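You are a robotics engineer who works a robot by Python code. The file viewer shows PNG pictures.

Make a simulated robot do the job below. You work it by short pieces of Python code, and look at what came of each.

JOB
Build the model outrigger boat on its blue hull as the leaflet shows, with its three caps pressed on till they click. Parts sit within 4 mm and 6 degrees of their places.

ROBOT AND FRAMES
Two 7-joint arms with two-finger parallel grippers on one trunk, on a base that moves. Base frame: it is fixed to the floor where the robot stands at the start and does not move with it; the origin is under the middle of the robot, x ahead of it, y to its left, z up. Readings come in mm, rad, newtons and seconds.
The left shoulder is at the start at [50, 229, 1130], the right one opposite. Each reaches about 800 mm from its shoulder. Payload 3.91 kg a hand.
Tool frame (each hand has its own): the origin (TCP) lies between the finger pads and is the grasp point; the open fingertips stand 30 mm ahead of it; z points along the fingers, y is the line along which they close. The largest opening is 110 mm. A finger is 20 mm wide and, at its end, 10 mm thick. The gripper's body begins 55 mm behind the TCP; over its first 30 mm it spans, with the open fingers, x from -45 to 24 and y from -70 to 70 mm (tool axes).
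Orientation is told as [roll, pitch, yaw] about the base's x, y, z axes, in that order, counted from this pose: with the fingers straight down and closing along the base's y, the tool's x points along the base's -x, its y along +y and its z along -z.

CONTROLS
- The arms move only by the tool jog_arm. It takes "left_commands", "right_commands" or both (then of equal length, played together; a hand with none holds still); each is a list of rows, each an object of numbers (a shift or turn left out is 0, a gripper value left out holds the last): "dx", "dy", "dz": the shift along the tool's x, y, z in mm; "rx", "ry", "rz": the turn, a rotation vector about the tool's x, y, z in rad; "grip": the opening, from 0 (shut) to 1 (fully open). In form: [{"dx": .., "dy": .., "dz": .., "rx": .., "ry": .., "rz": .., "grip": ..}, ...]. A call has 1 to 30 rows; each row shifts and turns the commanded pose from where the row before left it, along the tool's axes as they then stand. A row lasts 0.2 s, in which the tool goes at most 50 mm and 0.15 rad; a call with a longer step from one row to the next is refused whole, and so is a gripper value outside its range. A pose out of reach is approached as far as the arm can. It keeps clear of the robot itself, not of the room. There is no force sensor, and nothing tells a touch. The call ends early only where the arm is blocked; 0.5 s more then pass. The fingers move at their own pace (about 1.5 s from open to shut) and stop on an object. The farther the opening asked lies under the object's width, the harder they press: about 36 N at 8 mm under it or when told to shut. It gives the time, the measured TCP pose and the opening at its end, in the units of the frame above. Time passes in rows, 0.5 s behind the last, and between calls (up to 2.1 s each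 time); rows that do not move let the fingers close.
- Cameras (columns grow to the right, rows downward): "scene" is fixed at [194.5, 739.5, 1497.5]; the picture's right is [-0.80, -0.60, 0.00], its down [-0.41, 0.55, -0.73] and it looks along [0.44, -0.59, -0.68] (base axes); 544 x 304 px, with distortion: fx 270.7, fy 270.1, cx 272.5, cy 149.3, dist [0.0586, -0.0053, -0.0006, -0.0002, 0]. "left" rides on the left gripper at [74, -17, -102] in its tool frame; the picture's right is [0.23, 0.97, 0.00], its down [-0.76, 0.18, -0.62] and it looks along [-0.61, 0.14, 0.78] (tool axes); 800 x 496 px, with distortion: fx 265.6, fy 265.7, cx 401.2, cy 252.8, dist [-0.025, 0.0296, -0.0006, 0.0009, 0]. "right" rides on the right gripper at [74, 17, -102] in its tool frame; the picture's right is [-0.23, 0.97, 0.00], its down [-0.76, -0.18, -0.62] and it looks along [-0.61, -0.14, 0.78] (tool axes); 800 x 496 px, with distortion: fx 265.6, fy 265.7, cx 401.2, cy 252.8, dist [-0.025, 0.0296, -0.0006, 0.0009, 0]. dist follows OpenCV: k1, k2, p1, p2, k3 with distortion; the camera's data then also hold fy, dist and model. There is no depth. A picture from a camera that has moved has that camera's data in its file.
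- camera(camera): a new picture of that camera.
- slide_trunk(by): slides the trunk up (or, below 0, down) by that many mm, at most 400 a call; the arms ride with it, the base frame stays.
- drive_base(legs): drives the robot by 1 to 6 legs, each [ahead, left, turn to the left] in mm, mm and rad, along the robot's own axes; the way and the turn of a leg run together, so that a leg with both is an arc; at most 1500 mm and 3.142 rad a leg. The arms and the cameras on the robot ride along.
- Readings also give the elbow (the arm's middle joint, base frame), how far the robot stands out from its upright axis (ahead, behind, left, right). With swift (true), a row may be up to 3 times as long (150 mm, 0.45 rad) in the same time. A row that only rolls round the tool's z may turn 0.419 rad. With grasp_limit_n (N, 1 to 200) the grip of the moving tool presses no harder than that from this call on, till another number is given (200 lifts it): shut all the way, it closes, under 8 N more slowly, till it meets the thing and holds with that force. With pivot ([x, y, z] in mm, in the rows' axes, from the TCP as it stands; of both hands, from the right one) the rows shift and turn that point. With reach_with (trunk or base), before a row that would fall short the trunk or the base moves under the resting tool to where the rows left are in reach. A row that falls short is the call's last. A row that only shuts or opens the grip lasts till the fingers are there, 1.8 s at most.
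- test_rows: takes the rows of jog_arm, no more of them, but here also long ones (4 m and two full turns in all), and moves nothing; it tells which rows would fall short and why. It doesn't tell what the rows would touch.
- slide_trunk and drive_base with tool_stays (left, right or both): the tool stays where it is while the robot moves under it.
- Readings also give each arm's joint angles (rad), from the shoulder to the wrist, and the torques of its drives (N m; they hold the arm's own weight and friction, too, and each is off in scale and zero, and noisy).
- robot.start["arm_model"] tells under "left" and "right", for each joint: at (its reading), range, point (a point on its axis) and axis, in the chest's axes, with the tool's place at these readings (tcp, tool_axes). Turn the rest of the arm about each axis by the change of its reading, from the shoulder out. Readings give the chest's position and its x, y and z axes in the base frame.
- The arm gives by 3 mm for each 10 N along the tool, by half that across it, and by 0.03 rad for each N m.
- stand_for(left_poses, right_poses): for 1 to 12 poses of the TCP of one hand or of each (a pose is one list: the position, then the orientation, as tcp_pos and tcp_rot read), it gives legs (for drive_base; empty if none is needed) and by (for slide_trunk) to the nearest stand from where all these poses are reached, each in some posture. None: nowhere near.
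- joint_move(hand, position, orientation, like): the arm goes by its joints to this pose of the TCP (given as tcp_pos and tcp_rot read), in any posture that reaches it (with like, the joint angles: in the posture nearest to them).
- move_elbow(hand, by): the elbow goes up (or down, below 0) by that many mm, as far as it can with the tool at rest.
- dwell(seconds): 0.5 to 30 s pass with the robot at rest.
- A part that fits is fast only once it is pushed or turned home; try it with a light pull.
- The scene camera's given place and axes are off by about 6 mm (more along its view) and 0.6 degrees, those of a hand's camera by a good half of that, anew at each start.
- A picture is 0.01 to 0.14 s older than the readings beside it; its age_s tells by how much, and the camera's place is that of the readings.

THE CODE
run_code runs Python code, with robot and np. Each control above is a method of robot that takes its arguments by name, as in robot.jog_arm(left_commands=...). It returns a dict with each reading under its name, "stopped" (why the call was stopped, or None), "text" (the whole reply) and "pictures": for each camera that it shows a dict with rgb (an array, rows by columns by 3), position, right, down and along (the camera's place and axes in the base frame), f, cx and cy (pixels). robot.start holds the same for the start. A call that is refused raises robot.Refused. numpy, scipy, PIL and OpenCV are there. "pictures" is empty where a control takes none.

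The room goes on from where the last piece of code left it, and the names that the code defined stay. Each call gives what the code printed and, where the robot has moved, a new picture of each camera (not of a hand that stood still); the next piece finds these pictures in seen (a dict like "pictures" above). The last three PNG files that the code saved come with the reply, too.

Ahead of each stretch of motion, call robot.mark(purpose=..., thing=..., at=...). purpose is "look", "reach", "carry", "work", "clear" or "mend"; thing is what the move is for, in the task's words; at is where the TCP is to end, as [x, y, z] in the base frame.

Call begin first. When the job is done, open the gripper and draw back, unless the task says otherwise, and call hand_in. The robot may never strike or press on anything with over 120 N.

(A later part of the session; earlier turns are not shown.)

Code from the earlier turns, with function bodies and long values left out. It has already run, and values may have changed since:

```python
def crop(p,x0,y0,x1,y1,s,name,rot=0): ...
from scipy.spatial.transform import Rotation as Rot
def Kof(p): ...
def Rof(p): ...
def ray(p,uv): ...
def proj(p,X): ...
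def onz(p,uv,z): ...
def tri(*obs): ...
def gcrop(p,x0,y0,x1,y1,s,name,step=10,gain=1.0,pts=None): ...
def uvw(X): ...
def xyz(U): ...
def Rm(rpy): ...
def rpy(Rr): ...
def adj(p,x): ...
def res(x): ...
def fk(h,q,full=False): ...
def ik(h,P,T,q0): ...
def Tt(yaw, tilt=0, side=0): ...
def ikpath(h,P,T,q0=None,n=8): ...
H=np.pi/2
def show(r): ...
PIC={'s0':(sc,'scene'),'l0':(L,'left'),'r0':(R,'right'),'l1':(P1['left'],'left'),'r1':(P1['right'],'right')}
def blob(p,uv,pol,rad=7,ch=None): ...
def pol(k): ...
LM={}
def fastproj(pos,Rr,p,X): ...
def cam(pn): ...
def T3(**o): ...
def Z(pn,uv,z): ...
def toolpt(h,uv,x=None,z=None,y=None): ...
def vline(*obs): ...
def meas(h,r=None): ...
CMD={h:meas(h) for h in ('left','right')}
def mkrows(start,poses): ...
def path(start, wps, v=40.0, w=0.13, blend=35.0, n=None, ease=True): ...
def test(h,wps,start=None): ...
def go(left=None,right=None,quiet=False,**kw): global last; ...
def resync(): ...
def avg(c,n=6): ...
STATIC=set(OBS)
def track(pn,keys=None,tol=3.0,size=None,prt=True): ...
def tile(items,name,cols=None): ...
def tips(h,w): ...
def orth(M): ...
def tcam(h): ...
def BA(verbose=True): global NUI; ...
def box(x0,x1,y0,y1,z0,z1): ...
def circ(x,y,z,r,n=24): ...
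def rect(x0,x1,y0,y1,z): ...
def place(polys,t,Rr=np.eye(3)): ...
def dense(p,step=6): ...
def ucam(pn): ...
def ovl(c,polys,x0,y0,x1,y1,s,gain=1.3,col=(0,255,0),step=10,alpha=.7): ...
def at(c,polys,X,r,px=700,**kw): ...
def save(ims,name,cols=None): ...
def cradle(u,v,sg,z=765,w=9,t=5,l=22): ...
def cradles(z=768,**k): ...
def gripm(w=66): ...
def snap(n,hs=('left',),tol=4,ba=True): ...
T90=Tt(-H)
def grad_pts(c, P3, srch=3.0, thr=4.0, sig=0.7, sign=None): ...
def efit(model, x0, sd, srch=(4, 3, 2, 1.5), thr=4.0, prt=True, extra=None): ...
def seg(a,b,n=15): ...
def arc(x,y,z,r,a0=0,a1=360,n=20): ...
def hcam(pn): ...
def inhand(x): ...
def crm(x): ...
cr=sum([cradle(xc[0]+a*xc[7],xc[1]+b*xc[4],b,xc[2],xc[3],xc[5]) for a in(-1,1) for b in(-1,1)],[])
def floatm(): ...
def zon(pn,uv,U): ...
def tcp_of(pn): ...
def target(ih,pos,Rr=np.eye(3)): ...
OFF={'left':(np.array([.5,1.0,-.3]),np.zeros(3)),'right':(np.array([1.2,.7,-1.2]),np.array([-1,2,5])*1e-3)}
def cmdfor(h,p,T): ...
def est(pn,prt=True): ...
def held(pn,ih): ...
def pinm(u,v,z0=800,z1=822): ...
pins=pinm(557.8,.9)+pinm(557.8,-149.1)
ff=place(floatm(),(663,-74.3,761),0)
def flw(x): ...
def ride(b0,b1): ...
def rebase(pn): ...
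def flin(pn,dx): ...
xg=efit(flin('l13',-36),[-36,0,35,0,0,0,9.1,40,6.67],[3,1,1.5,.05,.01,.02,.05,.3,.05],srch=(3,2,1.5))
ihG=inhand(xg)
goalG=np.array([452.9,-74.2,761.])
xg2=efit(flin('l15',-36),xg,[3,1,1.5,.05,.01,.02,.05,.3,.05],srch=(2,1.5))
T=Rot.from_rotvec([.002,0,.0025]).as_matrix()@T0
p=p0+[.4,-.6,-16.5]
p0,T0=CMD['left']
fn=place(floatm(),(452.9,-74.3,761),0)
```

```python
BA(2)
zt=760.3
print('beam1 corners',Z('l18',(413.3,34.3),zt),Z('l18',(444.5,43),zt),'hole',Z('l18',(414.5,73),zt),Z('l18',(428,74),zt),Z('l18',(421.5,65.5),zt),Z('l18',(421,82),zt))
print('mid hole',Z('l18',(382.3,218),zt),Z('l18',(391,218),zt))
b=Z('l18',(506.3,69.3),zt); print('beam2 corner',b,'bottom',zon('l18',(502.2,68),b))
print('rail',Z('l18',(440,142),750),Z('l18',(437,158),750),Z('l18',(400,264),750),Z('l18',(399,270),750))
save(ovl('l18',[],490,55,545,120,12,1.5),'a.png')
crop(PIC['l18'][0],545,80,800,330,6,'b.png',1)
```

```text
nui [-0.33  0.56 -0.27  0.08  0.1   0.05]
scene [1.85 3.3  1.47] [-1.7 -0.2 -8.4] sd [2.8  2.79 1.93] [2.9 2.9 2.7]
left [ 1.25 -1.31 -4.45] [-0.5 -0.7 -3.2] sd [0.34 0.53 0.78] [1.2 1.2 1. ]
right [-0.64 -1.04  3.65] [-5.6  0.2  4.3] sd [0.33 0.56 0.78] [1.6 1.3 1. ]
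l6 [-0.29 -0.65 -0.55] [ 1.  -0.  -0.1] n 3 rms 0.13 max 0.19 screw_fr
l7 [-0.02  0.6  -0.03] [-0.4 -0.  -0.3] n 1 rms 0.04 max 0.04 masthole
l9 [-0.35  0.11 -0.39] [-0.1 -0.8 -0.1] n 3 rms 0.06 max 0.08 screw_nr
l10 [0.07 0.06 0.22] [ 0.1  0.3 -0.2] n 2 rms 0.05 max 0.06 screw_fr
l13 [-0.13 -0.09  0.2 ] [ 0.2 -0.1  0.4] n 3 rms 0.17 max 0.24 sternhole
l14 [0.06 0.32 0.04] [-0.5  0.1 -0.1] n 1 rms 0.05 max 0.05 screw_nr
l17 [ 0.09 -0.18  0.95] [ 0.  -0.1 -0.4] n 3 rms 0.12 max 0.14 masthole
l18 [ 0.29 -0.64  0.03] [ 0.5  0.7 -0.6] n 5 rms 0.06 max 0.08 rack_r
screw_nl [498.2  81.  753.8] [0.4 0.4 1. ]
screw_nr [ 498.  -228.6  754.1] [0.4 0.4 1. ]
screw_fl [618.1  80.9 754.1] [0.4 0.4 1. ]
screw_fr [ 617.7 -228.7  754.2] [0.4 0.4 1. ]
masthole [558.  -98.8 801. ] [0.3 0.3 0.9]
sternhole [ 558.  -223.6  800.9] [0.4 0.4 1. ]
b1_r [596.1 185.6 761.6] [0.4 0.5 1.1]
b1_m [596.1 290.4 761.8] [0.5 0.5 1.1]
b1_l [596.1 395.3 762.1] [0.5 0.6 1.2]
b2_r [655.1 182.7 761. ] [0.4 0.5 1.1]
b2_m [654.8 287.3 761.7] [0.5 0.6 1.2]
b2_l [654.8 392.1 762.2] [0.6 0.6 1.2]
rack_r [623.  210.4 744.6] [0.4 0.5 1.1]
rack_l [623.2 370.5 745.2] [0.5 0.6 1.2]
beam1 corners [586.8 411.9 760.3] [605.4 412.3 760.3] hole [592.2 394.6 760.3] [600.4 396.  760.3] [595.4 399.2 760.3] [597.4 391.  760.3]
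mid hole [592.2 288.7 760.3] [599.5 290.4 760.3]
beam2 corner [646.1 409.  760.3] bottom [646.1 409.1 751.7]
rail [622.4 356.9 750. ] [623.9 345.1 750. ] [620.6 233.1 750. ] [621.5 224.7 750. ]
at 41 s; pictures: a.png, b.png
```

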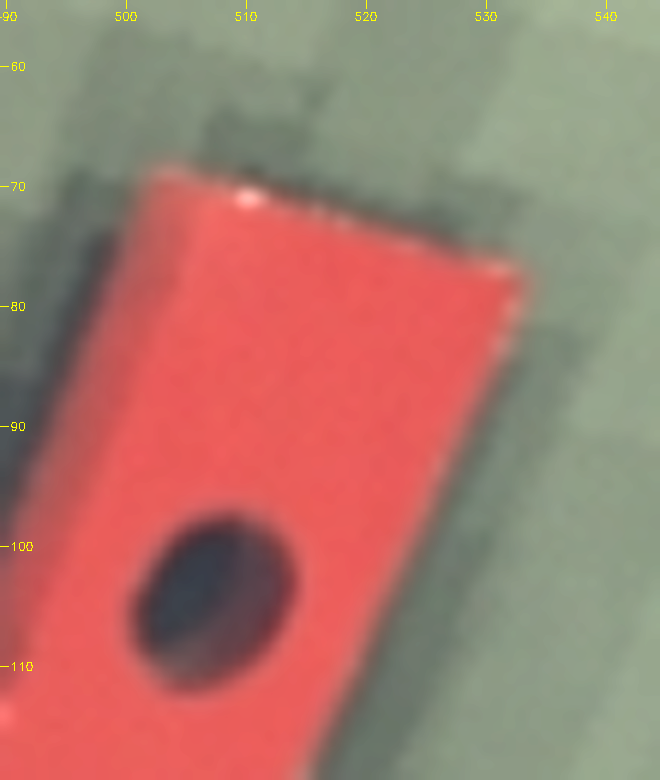

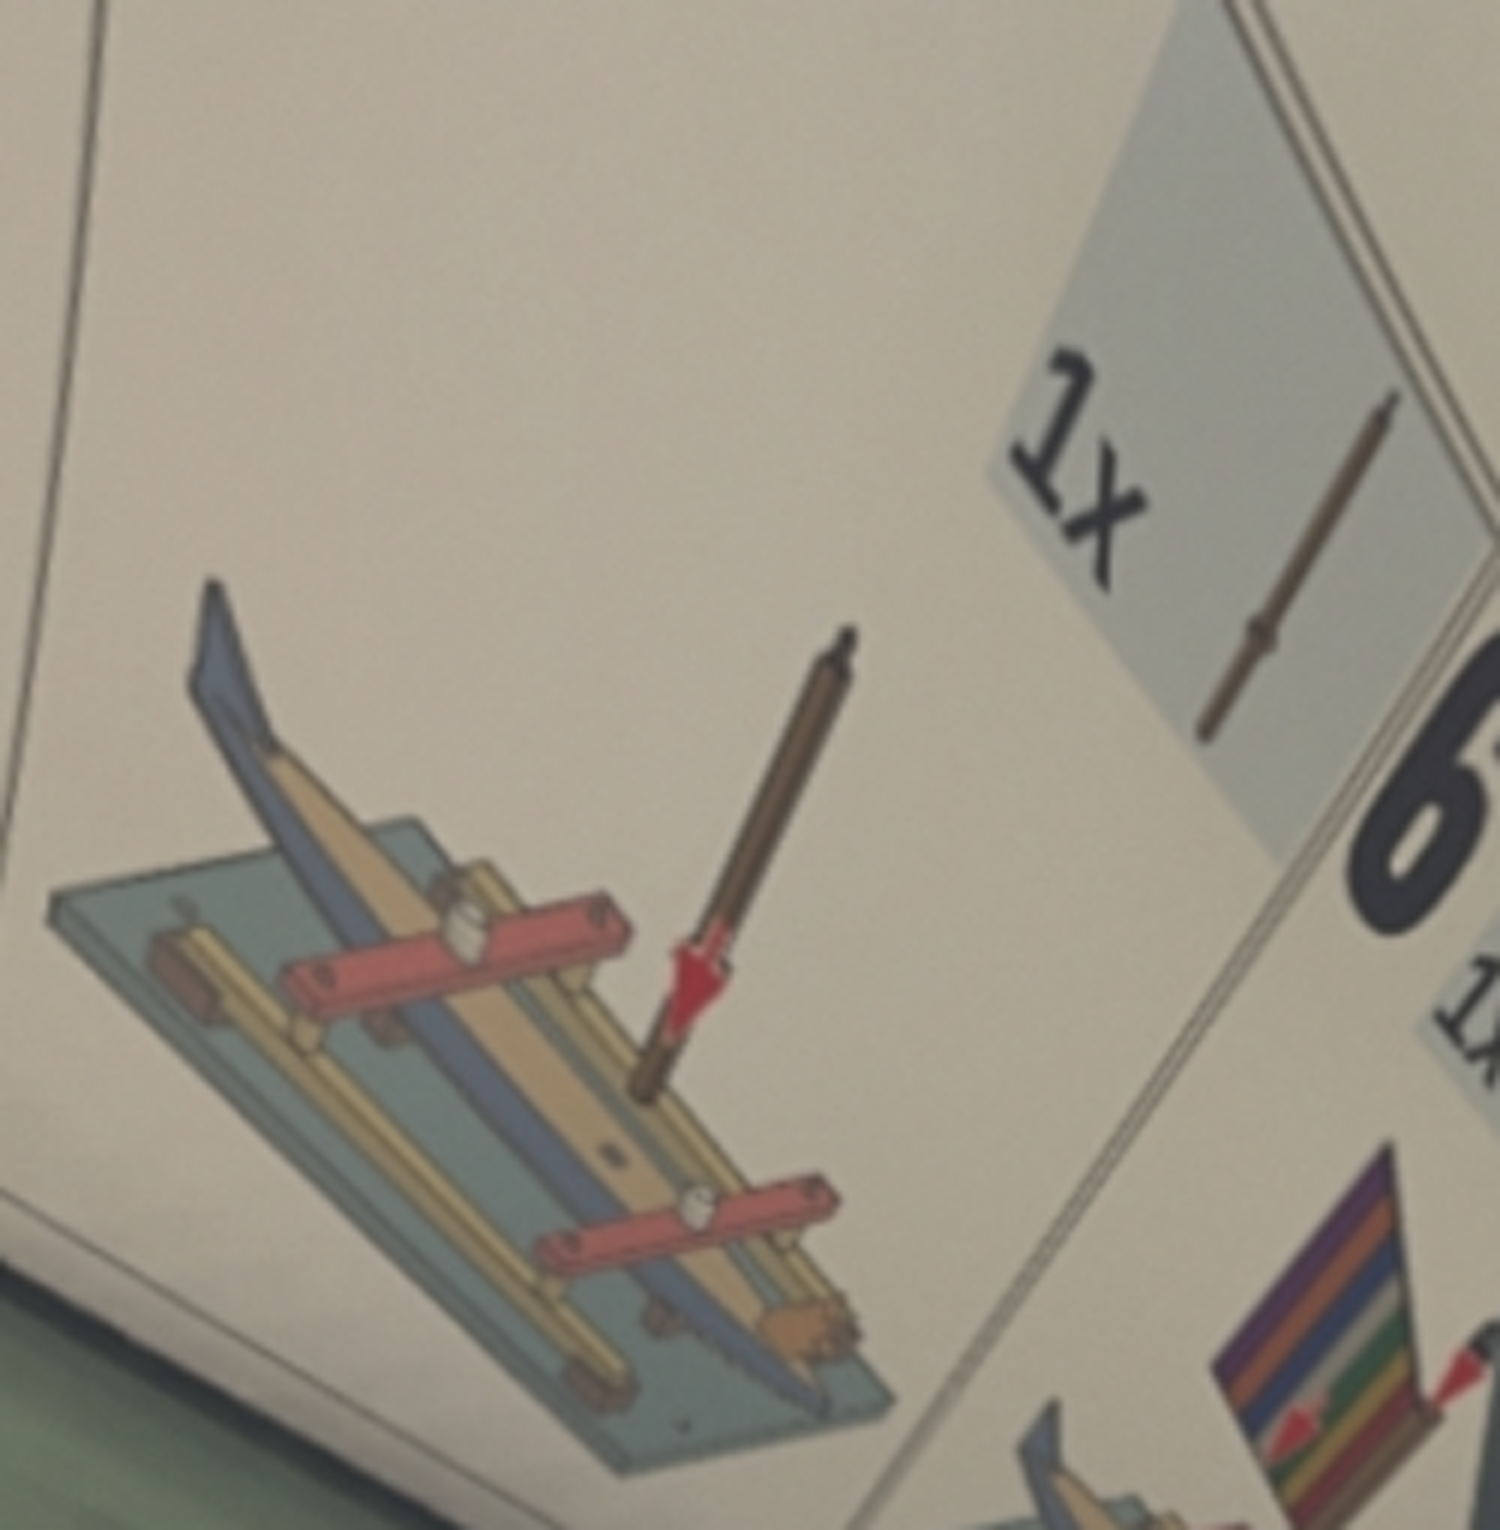

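```python
OFF['left']=(np.array([2.1,-1.3,.7]),np.array([0,.5,0])*1e-3)
p,T=cmdfor('left',np.array([596.1,330.4,781.3]),T90)
go(left=path(CMD['left'],[(p+[0,0,35],T,.33),(p,T)],v=26))
snap(19)
go(left=[(p,T,0.)])
for k in ('b1_r','b1_m','b1_l'): STATIC.discard(k)
snap(20,ba=False)
def beamm():
    m=rect(-121,121,-9,9,0)+box(-121,121,-9,9,-10,0)
    for s,r in((-105,4.1),(0,3.7),(105,4.1)): m+=circ(s,0,0,r)
    return m
T00=Tt(0)
def inb(x): return np.array(x[:3]),Rot.from_rotvec(x[3:6]).as_matrix()@T00.T
save(ovl(hcam('l20'),place(beamm(),*inb([-40,0,19.5,0,0,0])),350,0,510,310,5,1.3),'a.png')
```

```text
left at [594.6 332.7 780.2] err [ 0.6  1.  -0.4] rot err [-2.  0.  1.] w 35.9 q [ 1.48  1.39 -1.73  1.52  1.57 -1.33 -1.43] t 41.9
l19 {'b1_m': [0.7, -1.3], 'b2_l': [1.0, -1.8], 'rack_l': [0.4, -1.6], 'b1_l': [1.2, -1.9]}
left at [594.6 332.7 780.2] err [ 0.6  1.  -0.4] rot err [-2.  0.  1.] w 16.9 q [ 1.48  1.39 -1.73  1.52  1.57 -1.33 -1.43] t 42.6
l20 {'b2_m': [0.4, -0.3], 'b2_l': [0.9, -0.9], 'rack_l': [0.7, -0.7]}
at 43 s; pictures: scene, left, a.png
```

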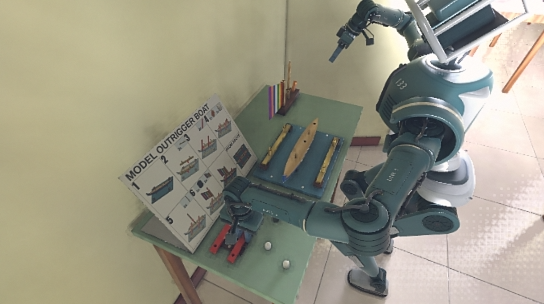

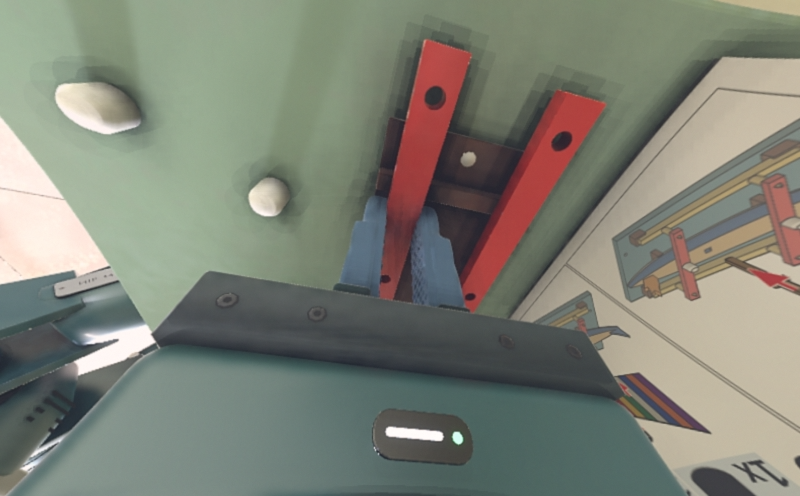

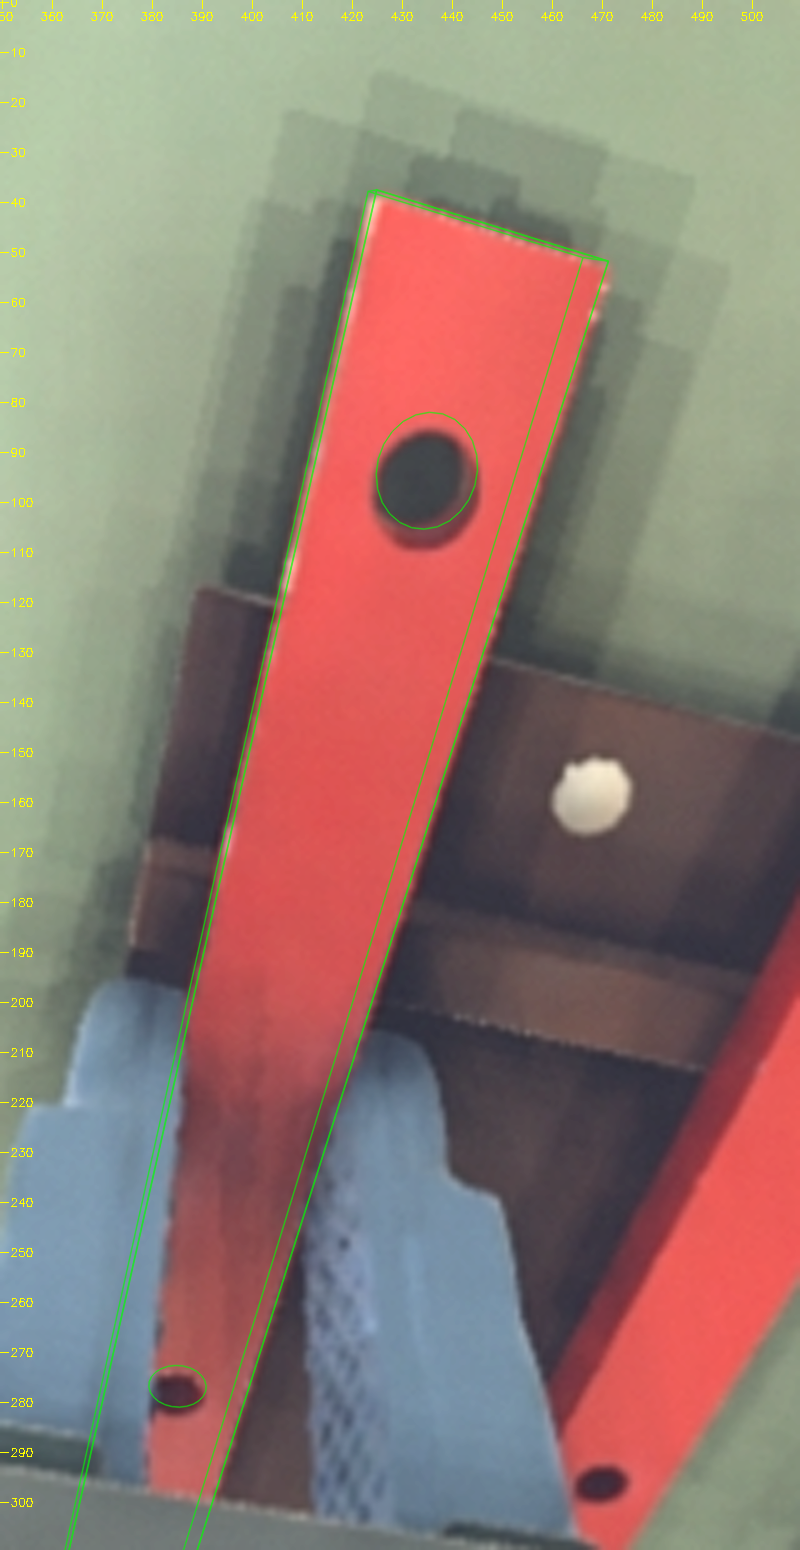

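```python
robot.mark(purpose='carry',thing='first beam',at=list(xyz([519,-149,830])))
p0,T0=CMD['left']
wp=[(p0+[0,0,70],T0),((560,250,905),Tt(-H*.8)),((519,-100,915),Tt(-.06)),((519,-149,905),T00)]
print(test('left',wp+[((519,-149,828),T00)]))
go(left=path(CMD['left'],wp,v=44,blend=45))
snap(21); est('l21')
def bmin(pn):
    hc=hcam(pn)
    def m(x):
        t,Rr=inb(x); w=x[6]
        cv=[seg((-119,-w,-0),(-62,-w,-0),14),seg((-119,w,0),(-62,w,0),14),seg((-35,w,0),(5,w,0),10),seg((-x[8],-7,0),(-x[8],7,0),8),arc(-105,0,0,x[7],0,345,24),arc(0,0,0,x[9],-10,190,12)]
        return [(hc,p@Rr.T+t) for p in cv]
    return m
xb=efit(bmin('l21'),[-41.2,0,19.5,0,0,0,9,4.1,122,3.6],[2,1,1.5,.004,.01,.02,.15,.2,.5,.2],srch=(3,2,1.5))
save(ovl(hcam('l21'),place(beamm(),*inb(xb)),350,0,510,310,5,1.3),'a.png')
def world(): return fn+ff+cr+pins
save(ovl('l21',world(),200,0,800,330,3,1.3,step=20),'b.png')
```

```text
every row is in reach
left at [ 518.4 -148.5  903.3] err [-0.6  0.5 -1.7] rot err [-0.  1.  0.] w 16.9 q [ 1.74  0.39 -1.6   2.03  1.73 -1.54  1.63] t 46.3
l21 {'b2_m': [-1.7, 0.6], 'screw_nl': [-0.7, 1.3], 'b2_l': [-1.8, 0.3], 'screw_fl': [-1.0, 1.0], 'b2_r': [-1.1, 0.8], 'rack_l': [-1.4, 0.6], 'rack_r': [-1.1, 0.8], 'sternhole': [-1.6, 1.3], 'screw_fr': [-1.4, 1.0], 'screw_nr': [-1.8, 1.1]}
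offset by camera [ 0.27 -0.02 -1.7 ] [ 1.4 -0.8  2.6] by reading [-0.62  0.48 -1.7 ] [-0.   1.   0.1]
fit [-41.487   0.044  19.213   0.     -0.001   0.003   8.937   4.297 122.112   3.677] 
 sd [0.124 0.107 0.207 0.004 0.008 0.002 0.072 0.05  0.15  0.103]
 res [(4, 14, 0.09), (14, 14, 0.22), (10, 10, 0.15), (8, 8, 0.09), (23, 24, 0.28), (12, 12, 0.18)]
at 46 s; pictures: scene, left, a.png, b.png
```

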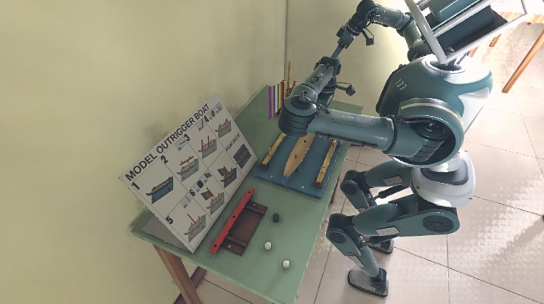

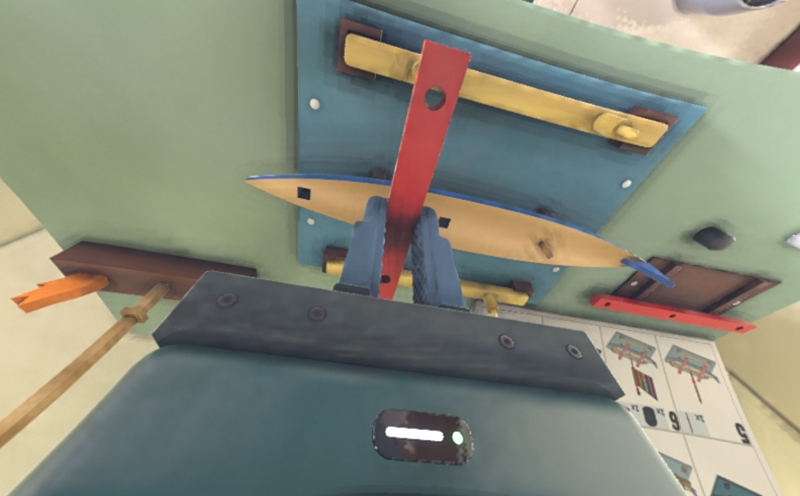

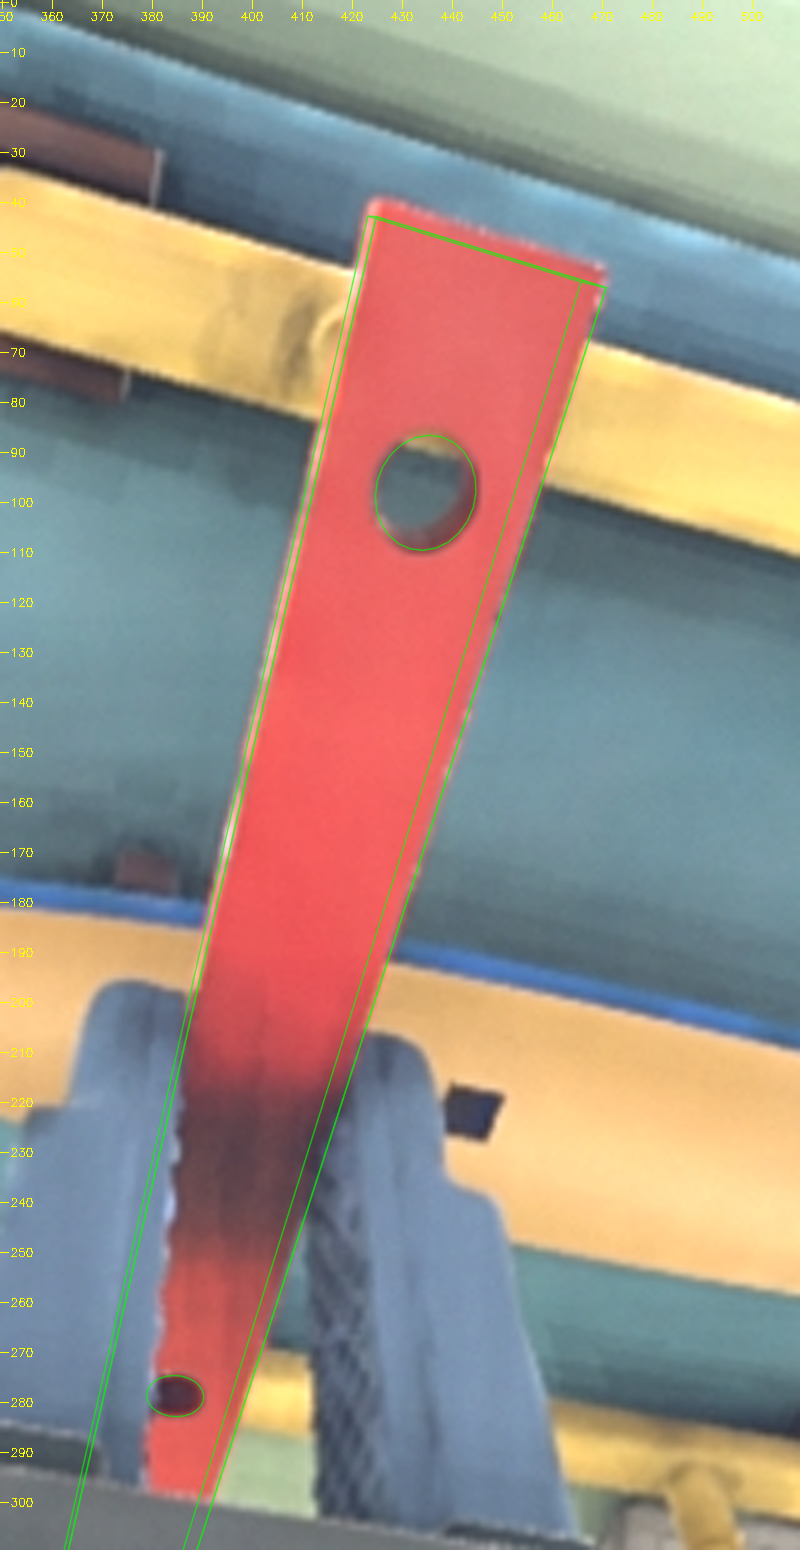

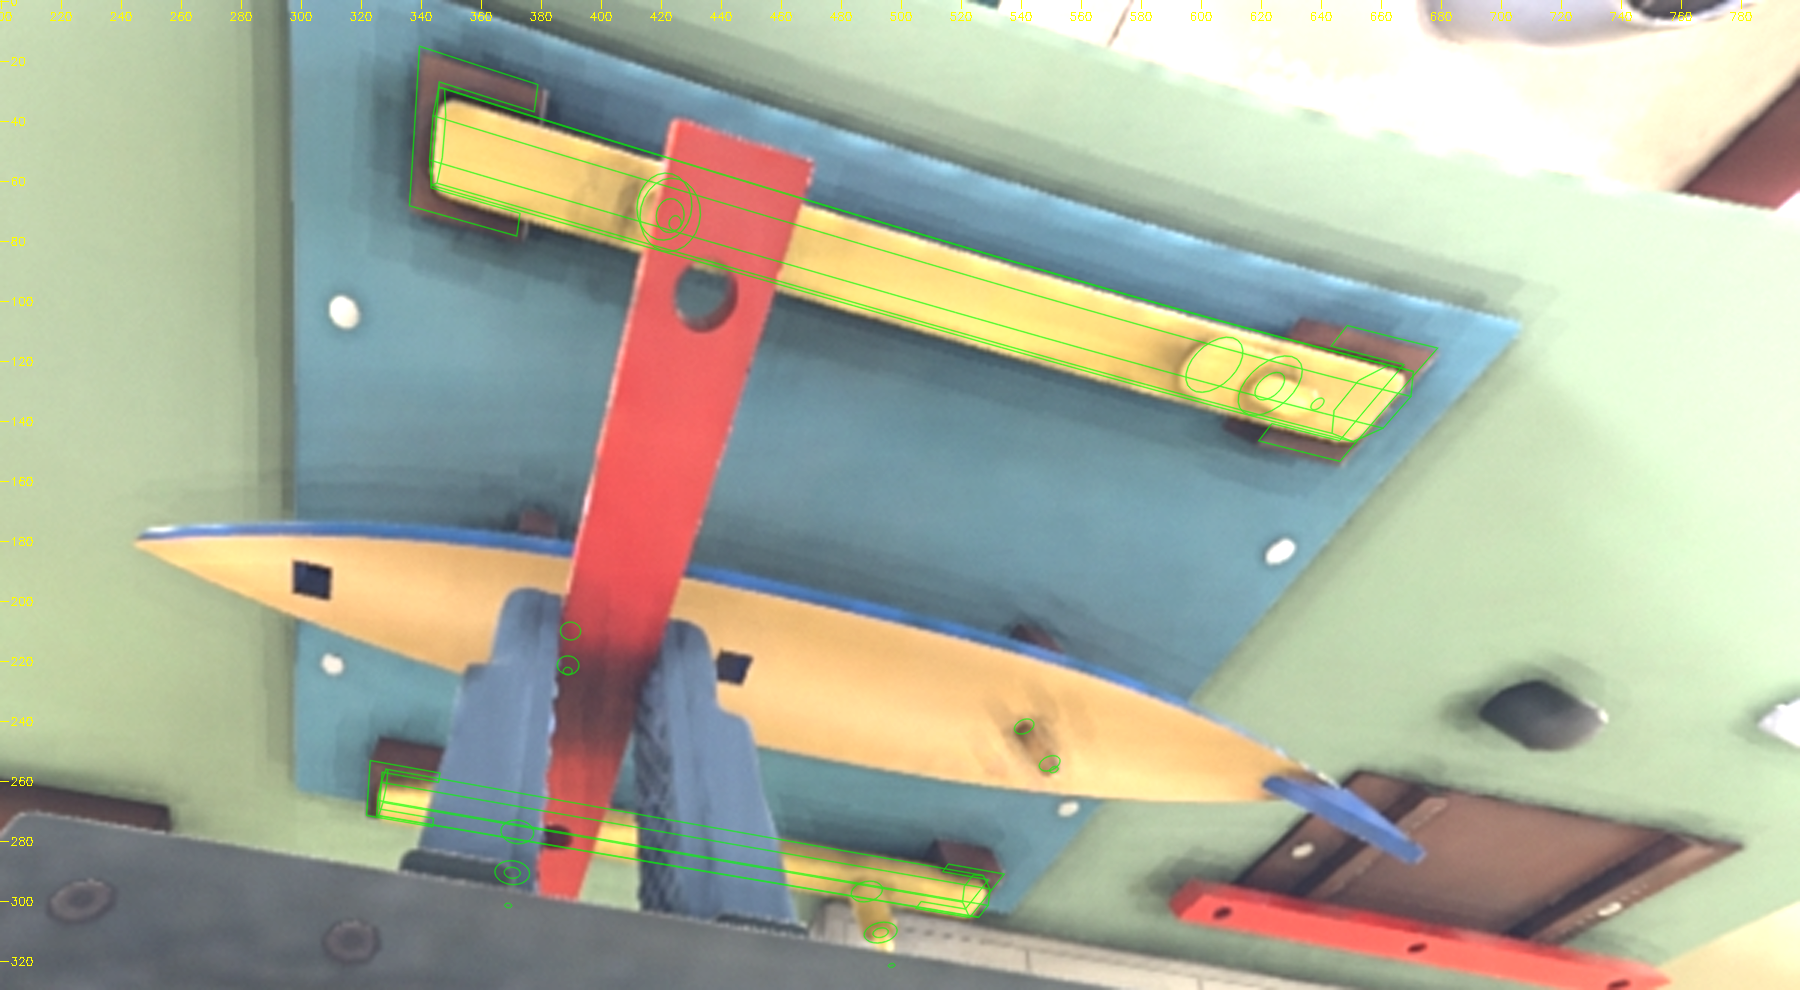

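```python
JC=np.mean([uvw(LM[k]) for k in ('screw_nl','screw_nr','screw_fl','screw_fr')],0); DECK=uvw(LM['masthole'])[2]; print(JC,DECK,uvw(LM['masthole']),uvw(LM['sternhole']))
pins=pinm(JC[0],JC[1]+75,DECK,DECK+24)+pinm(JC[0],JC[1]-75,DECK,DECK+24)
ihB=inb(xb); RJ=Rot.from_euler('z',-.0007).as_matrix(); goalB=np.array([JC[0],JC[1]-75,DECK+10])
OFF['left']=(np.array([0,.1,-1.3]),np.array([.7,0,1.8])*1e-3)
p,T=cmdfor('left',*target(ihB,goalB+[0,0,28],RJ))
go(left=path(CMD['left'],[(p,T)],v=22))
snap(22); est('l22'); t,Rr=held('l22',ihB)
save(ovl('l22',world(),200,0,800,330,3,1.3,step=20),'b.png')
save([ovl('l22',world(),410,75,460,125,14,1.3),ovl('l22',[],410,75,460,125,14,1.3)],'a.png')
```

```text
[558.297 -73.99  754.111] 801.034602023091 [558.269 -98.941 801.035] [ 558.281 -223.701  800.964]
left at [ 516.2 -149.1  859.7] err [-0.6  0.1  0.1] rot err [ 1.  1. -0.] w 16.9 q [ 1.66  0.39 -1.66  2.05  1.62 -1.48  1.65] t 47.6
l22 {'b2_m': [3.2, 1.2], 'b2_r': [2.6, 1.0], 'rack_r': [2.7, 0.7], 'sternhole': [0.6, 0.2], 'screw_fr': [0.5, 0.4], 'screw_nr': [0.3, -0.9]}
offset by camera [ 0.28  0.34 -0.54] [2.1 1.6 1.1] by reading [-0.64  0.08  0.12] [ 0.5  1.2 -0. ]
held part at [ 558.54 -148.75  839.73] rot [ 1.4  1.6 -1.4]
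at 48 s; pictures: scene, left, b.png, a.png
```

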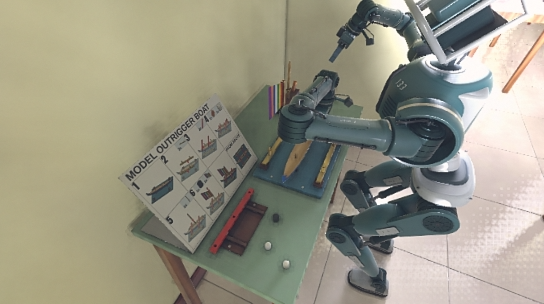

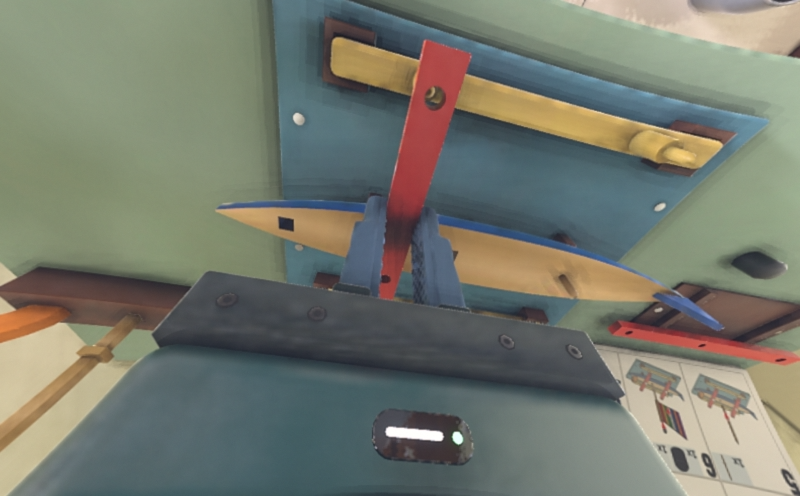

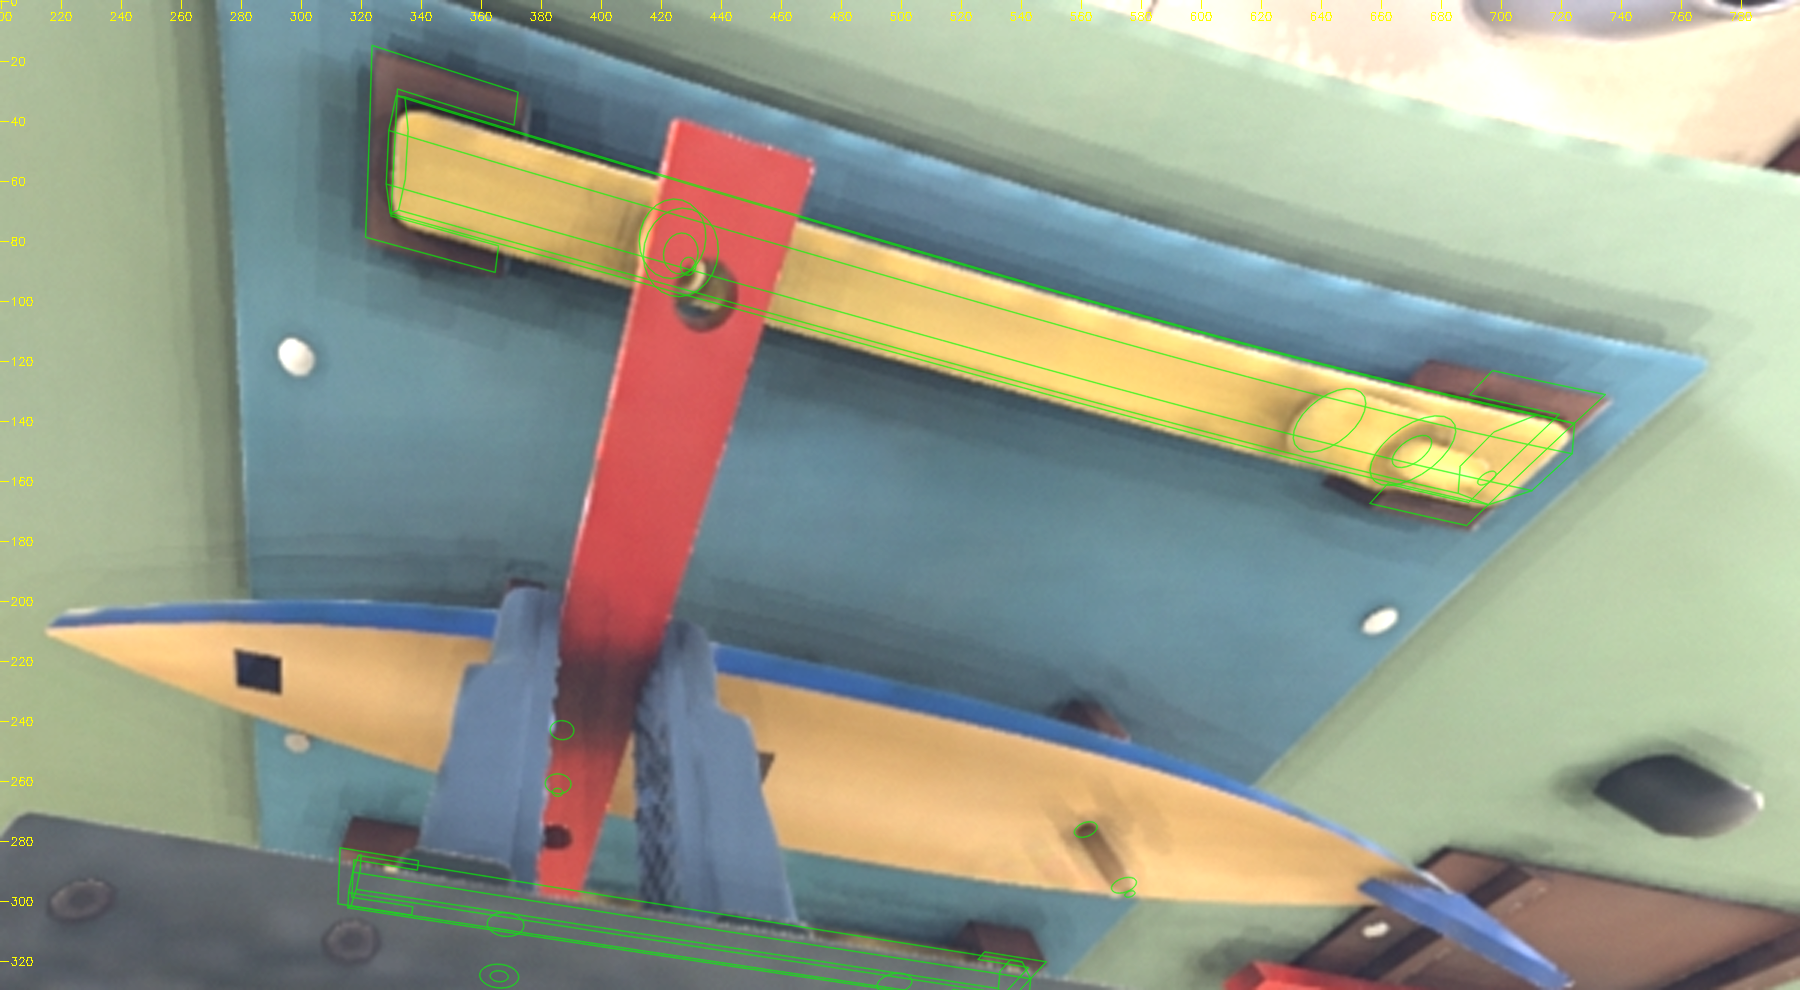

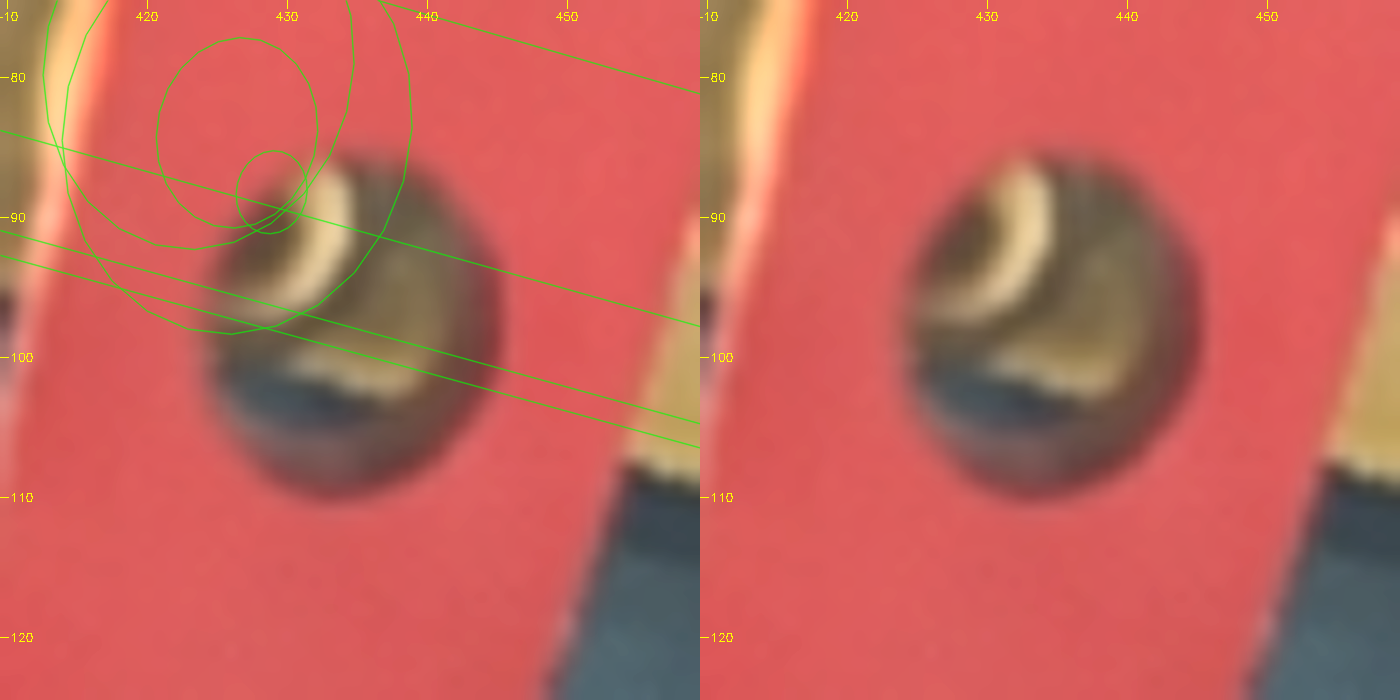

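```python
p0,T0=CMD['left']; T=Rot.from_rotvec([0,-.001,.0007]).as_matrix()@T0; p=p0+[-.2,-.3,-19]
go(left=path(CMD['left'],[(p+[0,0,15],T),(p,T)],v=6,ease=False))
snap(23); est('l23'); t,Rr=held('l23',ihB)
xb2=efit(bmin('l23'),xb,[2,1,1.5,.004,.03,.02,.01,.01,.01,.01],srch=(3,2,1.5))
save([ovl('l23',world(),410,75,460,125,14,1.3),ovl('l23',[],360,255,410,305,14,1.3)],'a.png')
```

```text
left at [ 515.5 -148.6  838.6] err [-1.1  0.9 -2. ] rot err [ 1.  2. -1.] w 16.9 q [ 1.63  0.38 -1.7   2.04  1.57 -1.46  1.66] t 48.7
l23 {'b2_m': [0.7, 0.5], 'screw_nl': [1.7, 0.1], 'b2_r': [0.6, 0.4], 'rack_r': [0.9, 0.3], 'sternhole': [0.5, -0.7], 'screw_nr': [0.6, -1.2]}
offset by camera [-0.17  0.33 -0.95] [2.2 1.3 0.2] by reading [-1.13  0.95 -1.98] [ 0.5  2.2 -0.7]
held part at [ 557.92 -149.07  820.37] rot [ 1.5  0.3 -1.6]
fit [-41.583   0.063  19.481   0.      0.003   0.003   8.937   4.297 122.113   3.677] 
 sd [0.04  0.103 0.222 0.004 0.005 0.001 0.01  0.01  0.01  0.01 ]
 res [(4, 14, 0.06), (14, 14, 0.31), (9, 10, 0.31), (8, 8, 0.19), (23, 24, 0.3), (10, 12, 0.37)]
at 49 s; pictures: scene, left, a.png
```

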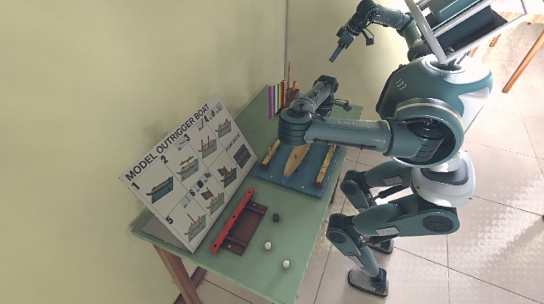

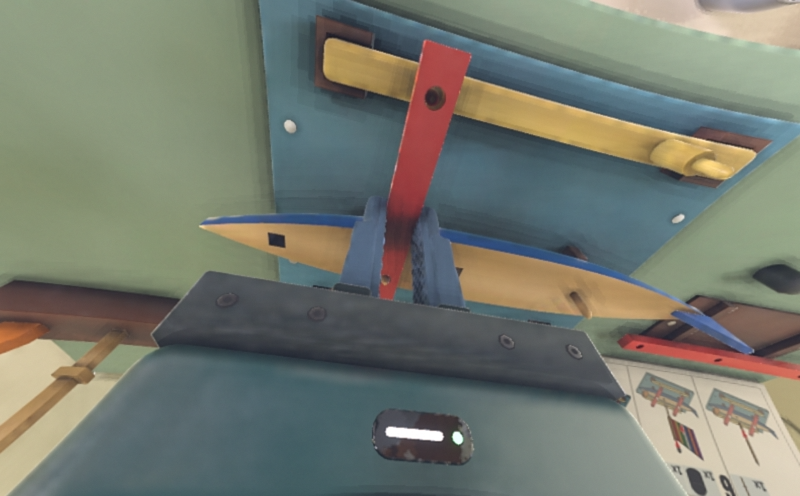

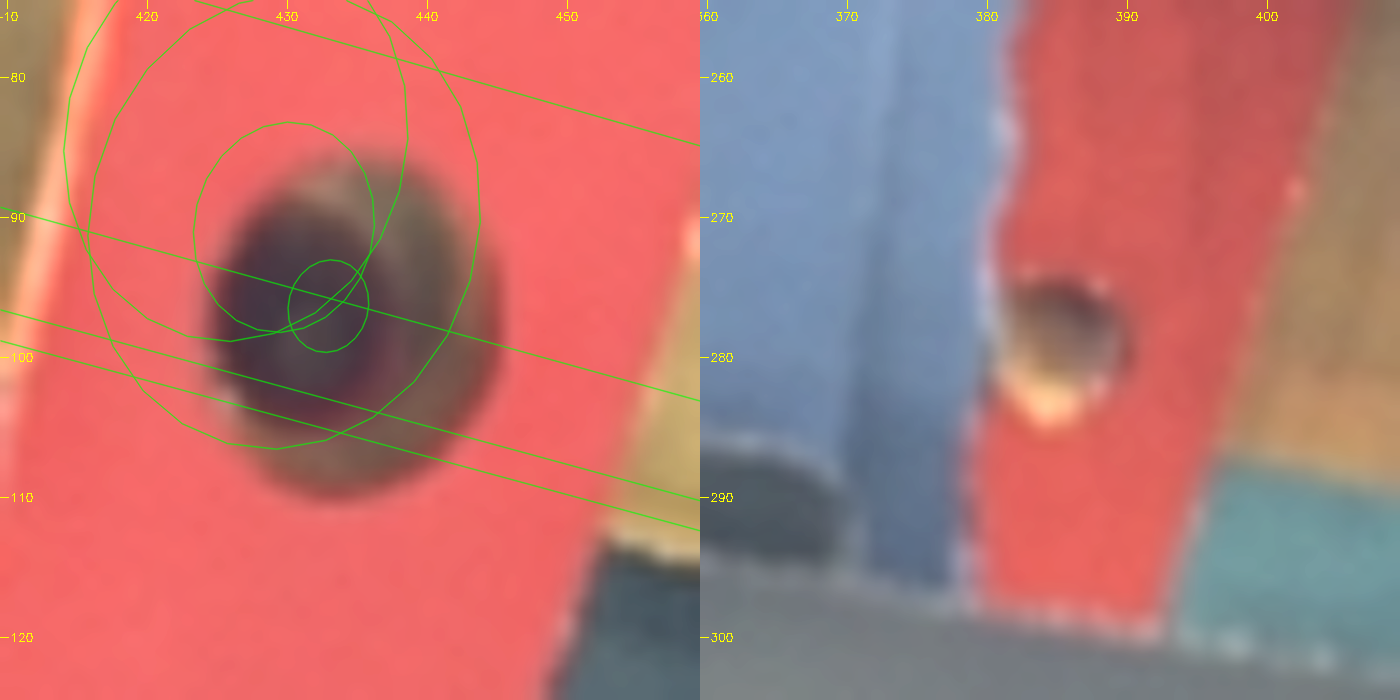

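```python
p0,T0=CMD['left']; p=p0+[0.1,-.1,-10.2]
go(left=path(CMD['left'],[(p,T0)],v=5,ease=False))
snap(24,ba=False); est('l24'); t,Rr=held('l24',ihB)
xb2=efit(bmin('l24'),xb,[2,1,1.5,.004,.03,.02,.01,.01,.01,.01],srch=(3,2,1.5))
```

```text
left at [ 516.3 -149.2  829.8] err [-0.4  0.5 -0.6] rot err [ 1.  1. -1.] w 16.9 q [ 1.61  0.38 -1.71  2.04  1.55 -1.44  1.66] t 49.7
l24 {'b2_m': [-1.3, 0.8], 'screw_nl': [-1.2, 1.6], 'b2_r': [-0.8, 0.8], 'sternhole': [-0.7, 1.7], 'screw_nr': [-0.8, 1.5]}
offset by camera [0.41 0.12 0.37] [ 1.  -1.  -1.1] by reading [-0.45  0.46 -0.58] [ 0.5  1.2 -0.7]
held part at [ 558.64 -149.45  811.59] rot [ 0.3 -2.  -2.9]
fit [-41.515   0.095  19.612  -0.001   0.043  -0.007   8.943   4.296 122.111   3.676] 
 sd [0.052 0.097 0.192 0.004 0.005 0.001 0.01  0.01  0.01  0.01 ]
 res [(13, 14, 0.55), (14, 14, 0.36), (10, 10, 0.27), (8, 8, 0.19), (15, 24, 0.83), (11, 12, 0.31)]
at 50 s; pictures: scene, left
```

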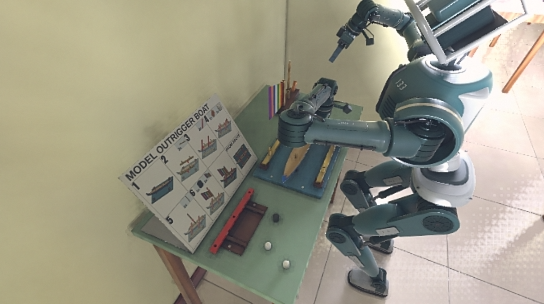

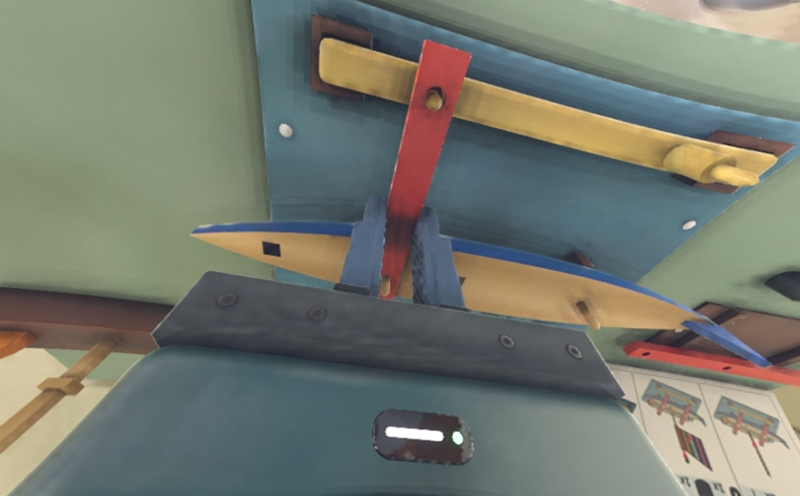

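```python
p0,T0=CMD['left']
robot.mark(purpose='clear',thing='first beam',at=list(xyz([530,-70,910])))
go(left=[(p0,T0,.33),(p0,T0,None)]+path((p0,T0),[(p0+[0,0,60],T0),((530,-70,910),Tt(-.22))],v=36),quiet=True)
snap(25)
robot.mark(purpose='reach',thing='second beam',at=list(xyz([655,327,781])))
OFF['left']=(np.array([1.3,-.3,.3]),np.array([-.5,.5,.5])*1e-3)
p,T=cmdfor('left',np.array([654.9,327.3,781.3]),Tt(-H+.001))
go(left=path(CMD['left'],[((630,270,900),Tt(-H*.93)),(p+[0,0,55],T)],v=44))
snap(26); est('l26')
bA=place(beamm(),goalB,RJ)
save(ovl('l25',world()+bA,150,0,750,330,3,1.3,step=20),'a.png')
save(ovl('l26',place(beamm(),(654.9,287.3,761.7),H),250,0,550,320,4,1.3,step=20),'b.png')
```

```text
l25 {'b2_m': [1.2, 0.8], 'screw_nl': [0.8, 1.2], 'screw_fl': [0.6, 1.0], 'b2_r': [0.7, 0.9], 'rack_l': [1.4, 0.5], 'rack_r': [1.1, 0.7], 'sternhole': [-0.2, 1.8], 'screw_fr': [0.0, 1.3], 'screw_nr': [-0.2, 1.7]}
left at [652.7 326.7 836.2] err [-0.9 -0.9  0.2] rot err [0. 3. 1.] w 36.8 q [ 1.55  1.22 -1.63  1.32  1.58 -1.49 -1.47] t 55.4
l26 {'b2_m': [-0.3, -0.2], 'b2_l': [-0.5, -0.5], 'rack_l': [-0.3, -0.0]}
offset by camera [-1.11 -1.53  1.39] [-1.   1.4  1.5] by reading [-0.87 -0.86  0.2 ] [0.5 2.5 1.4]
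at 55 s; pictures: scene, left, a.png, b.png
```

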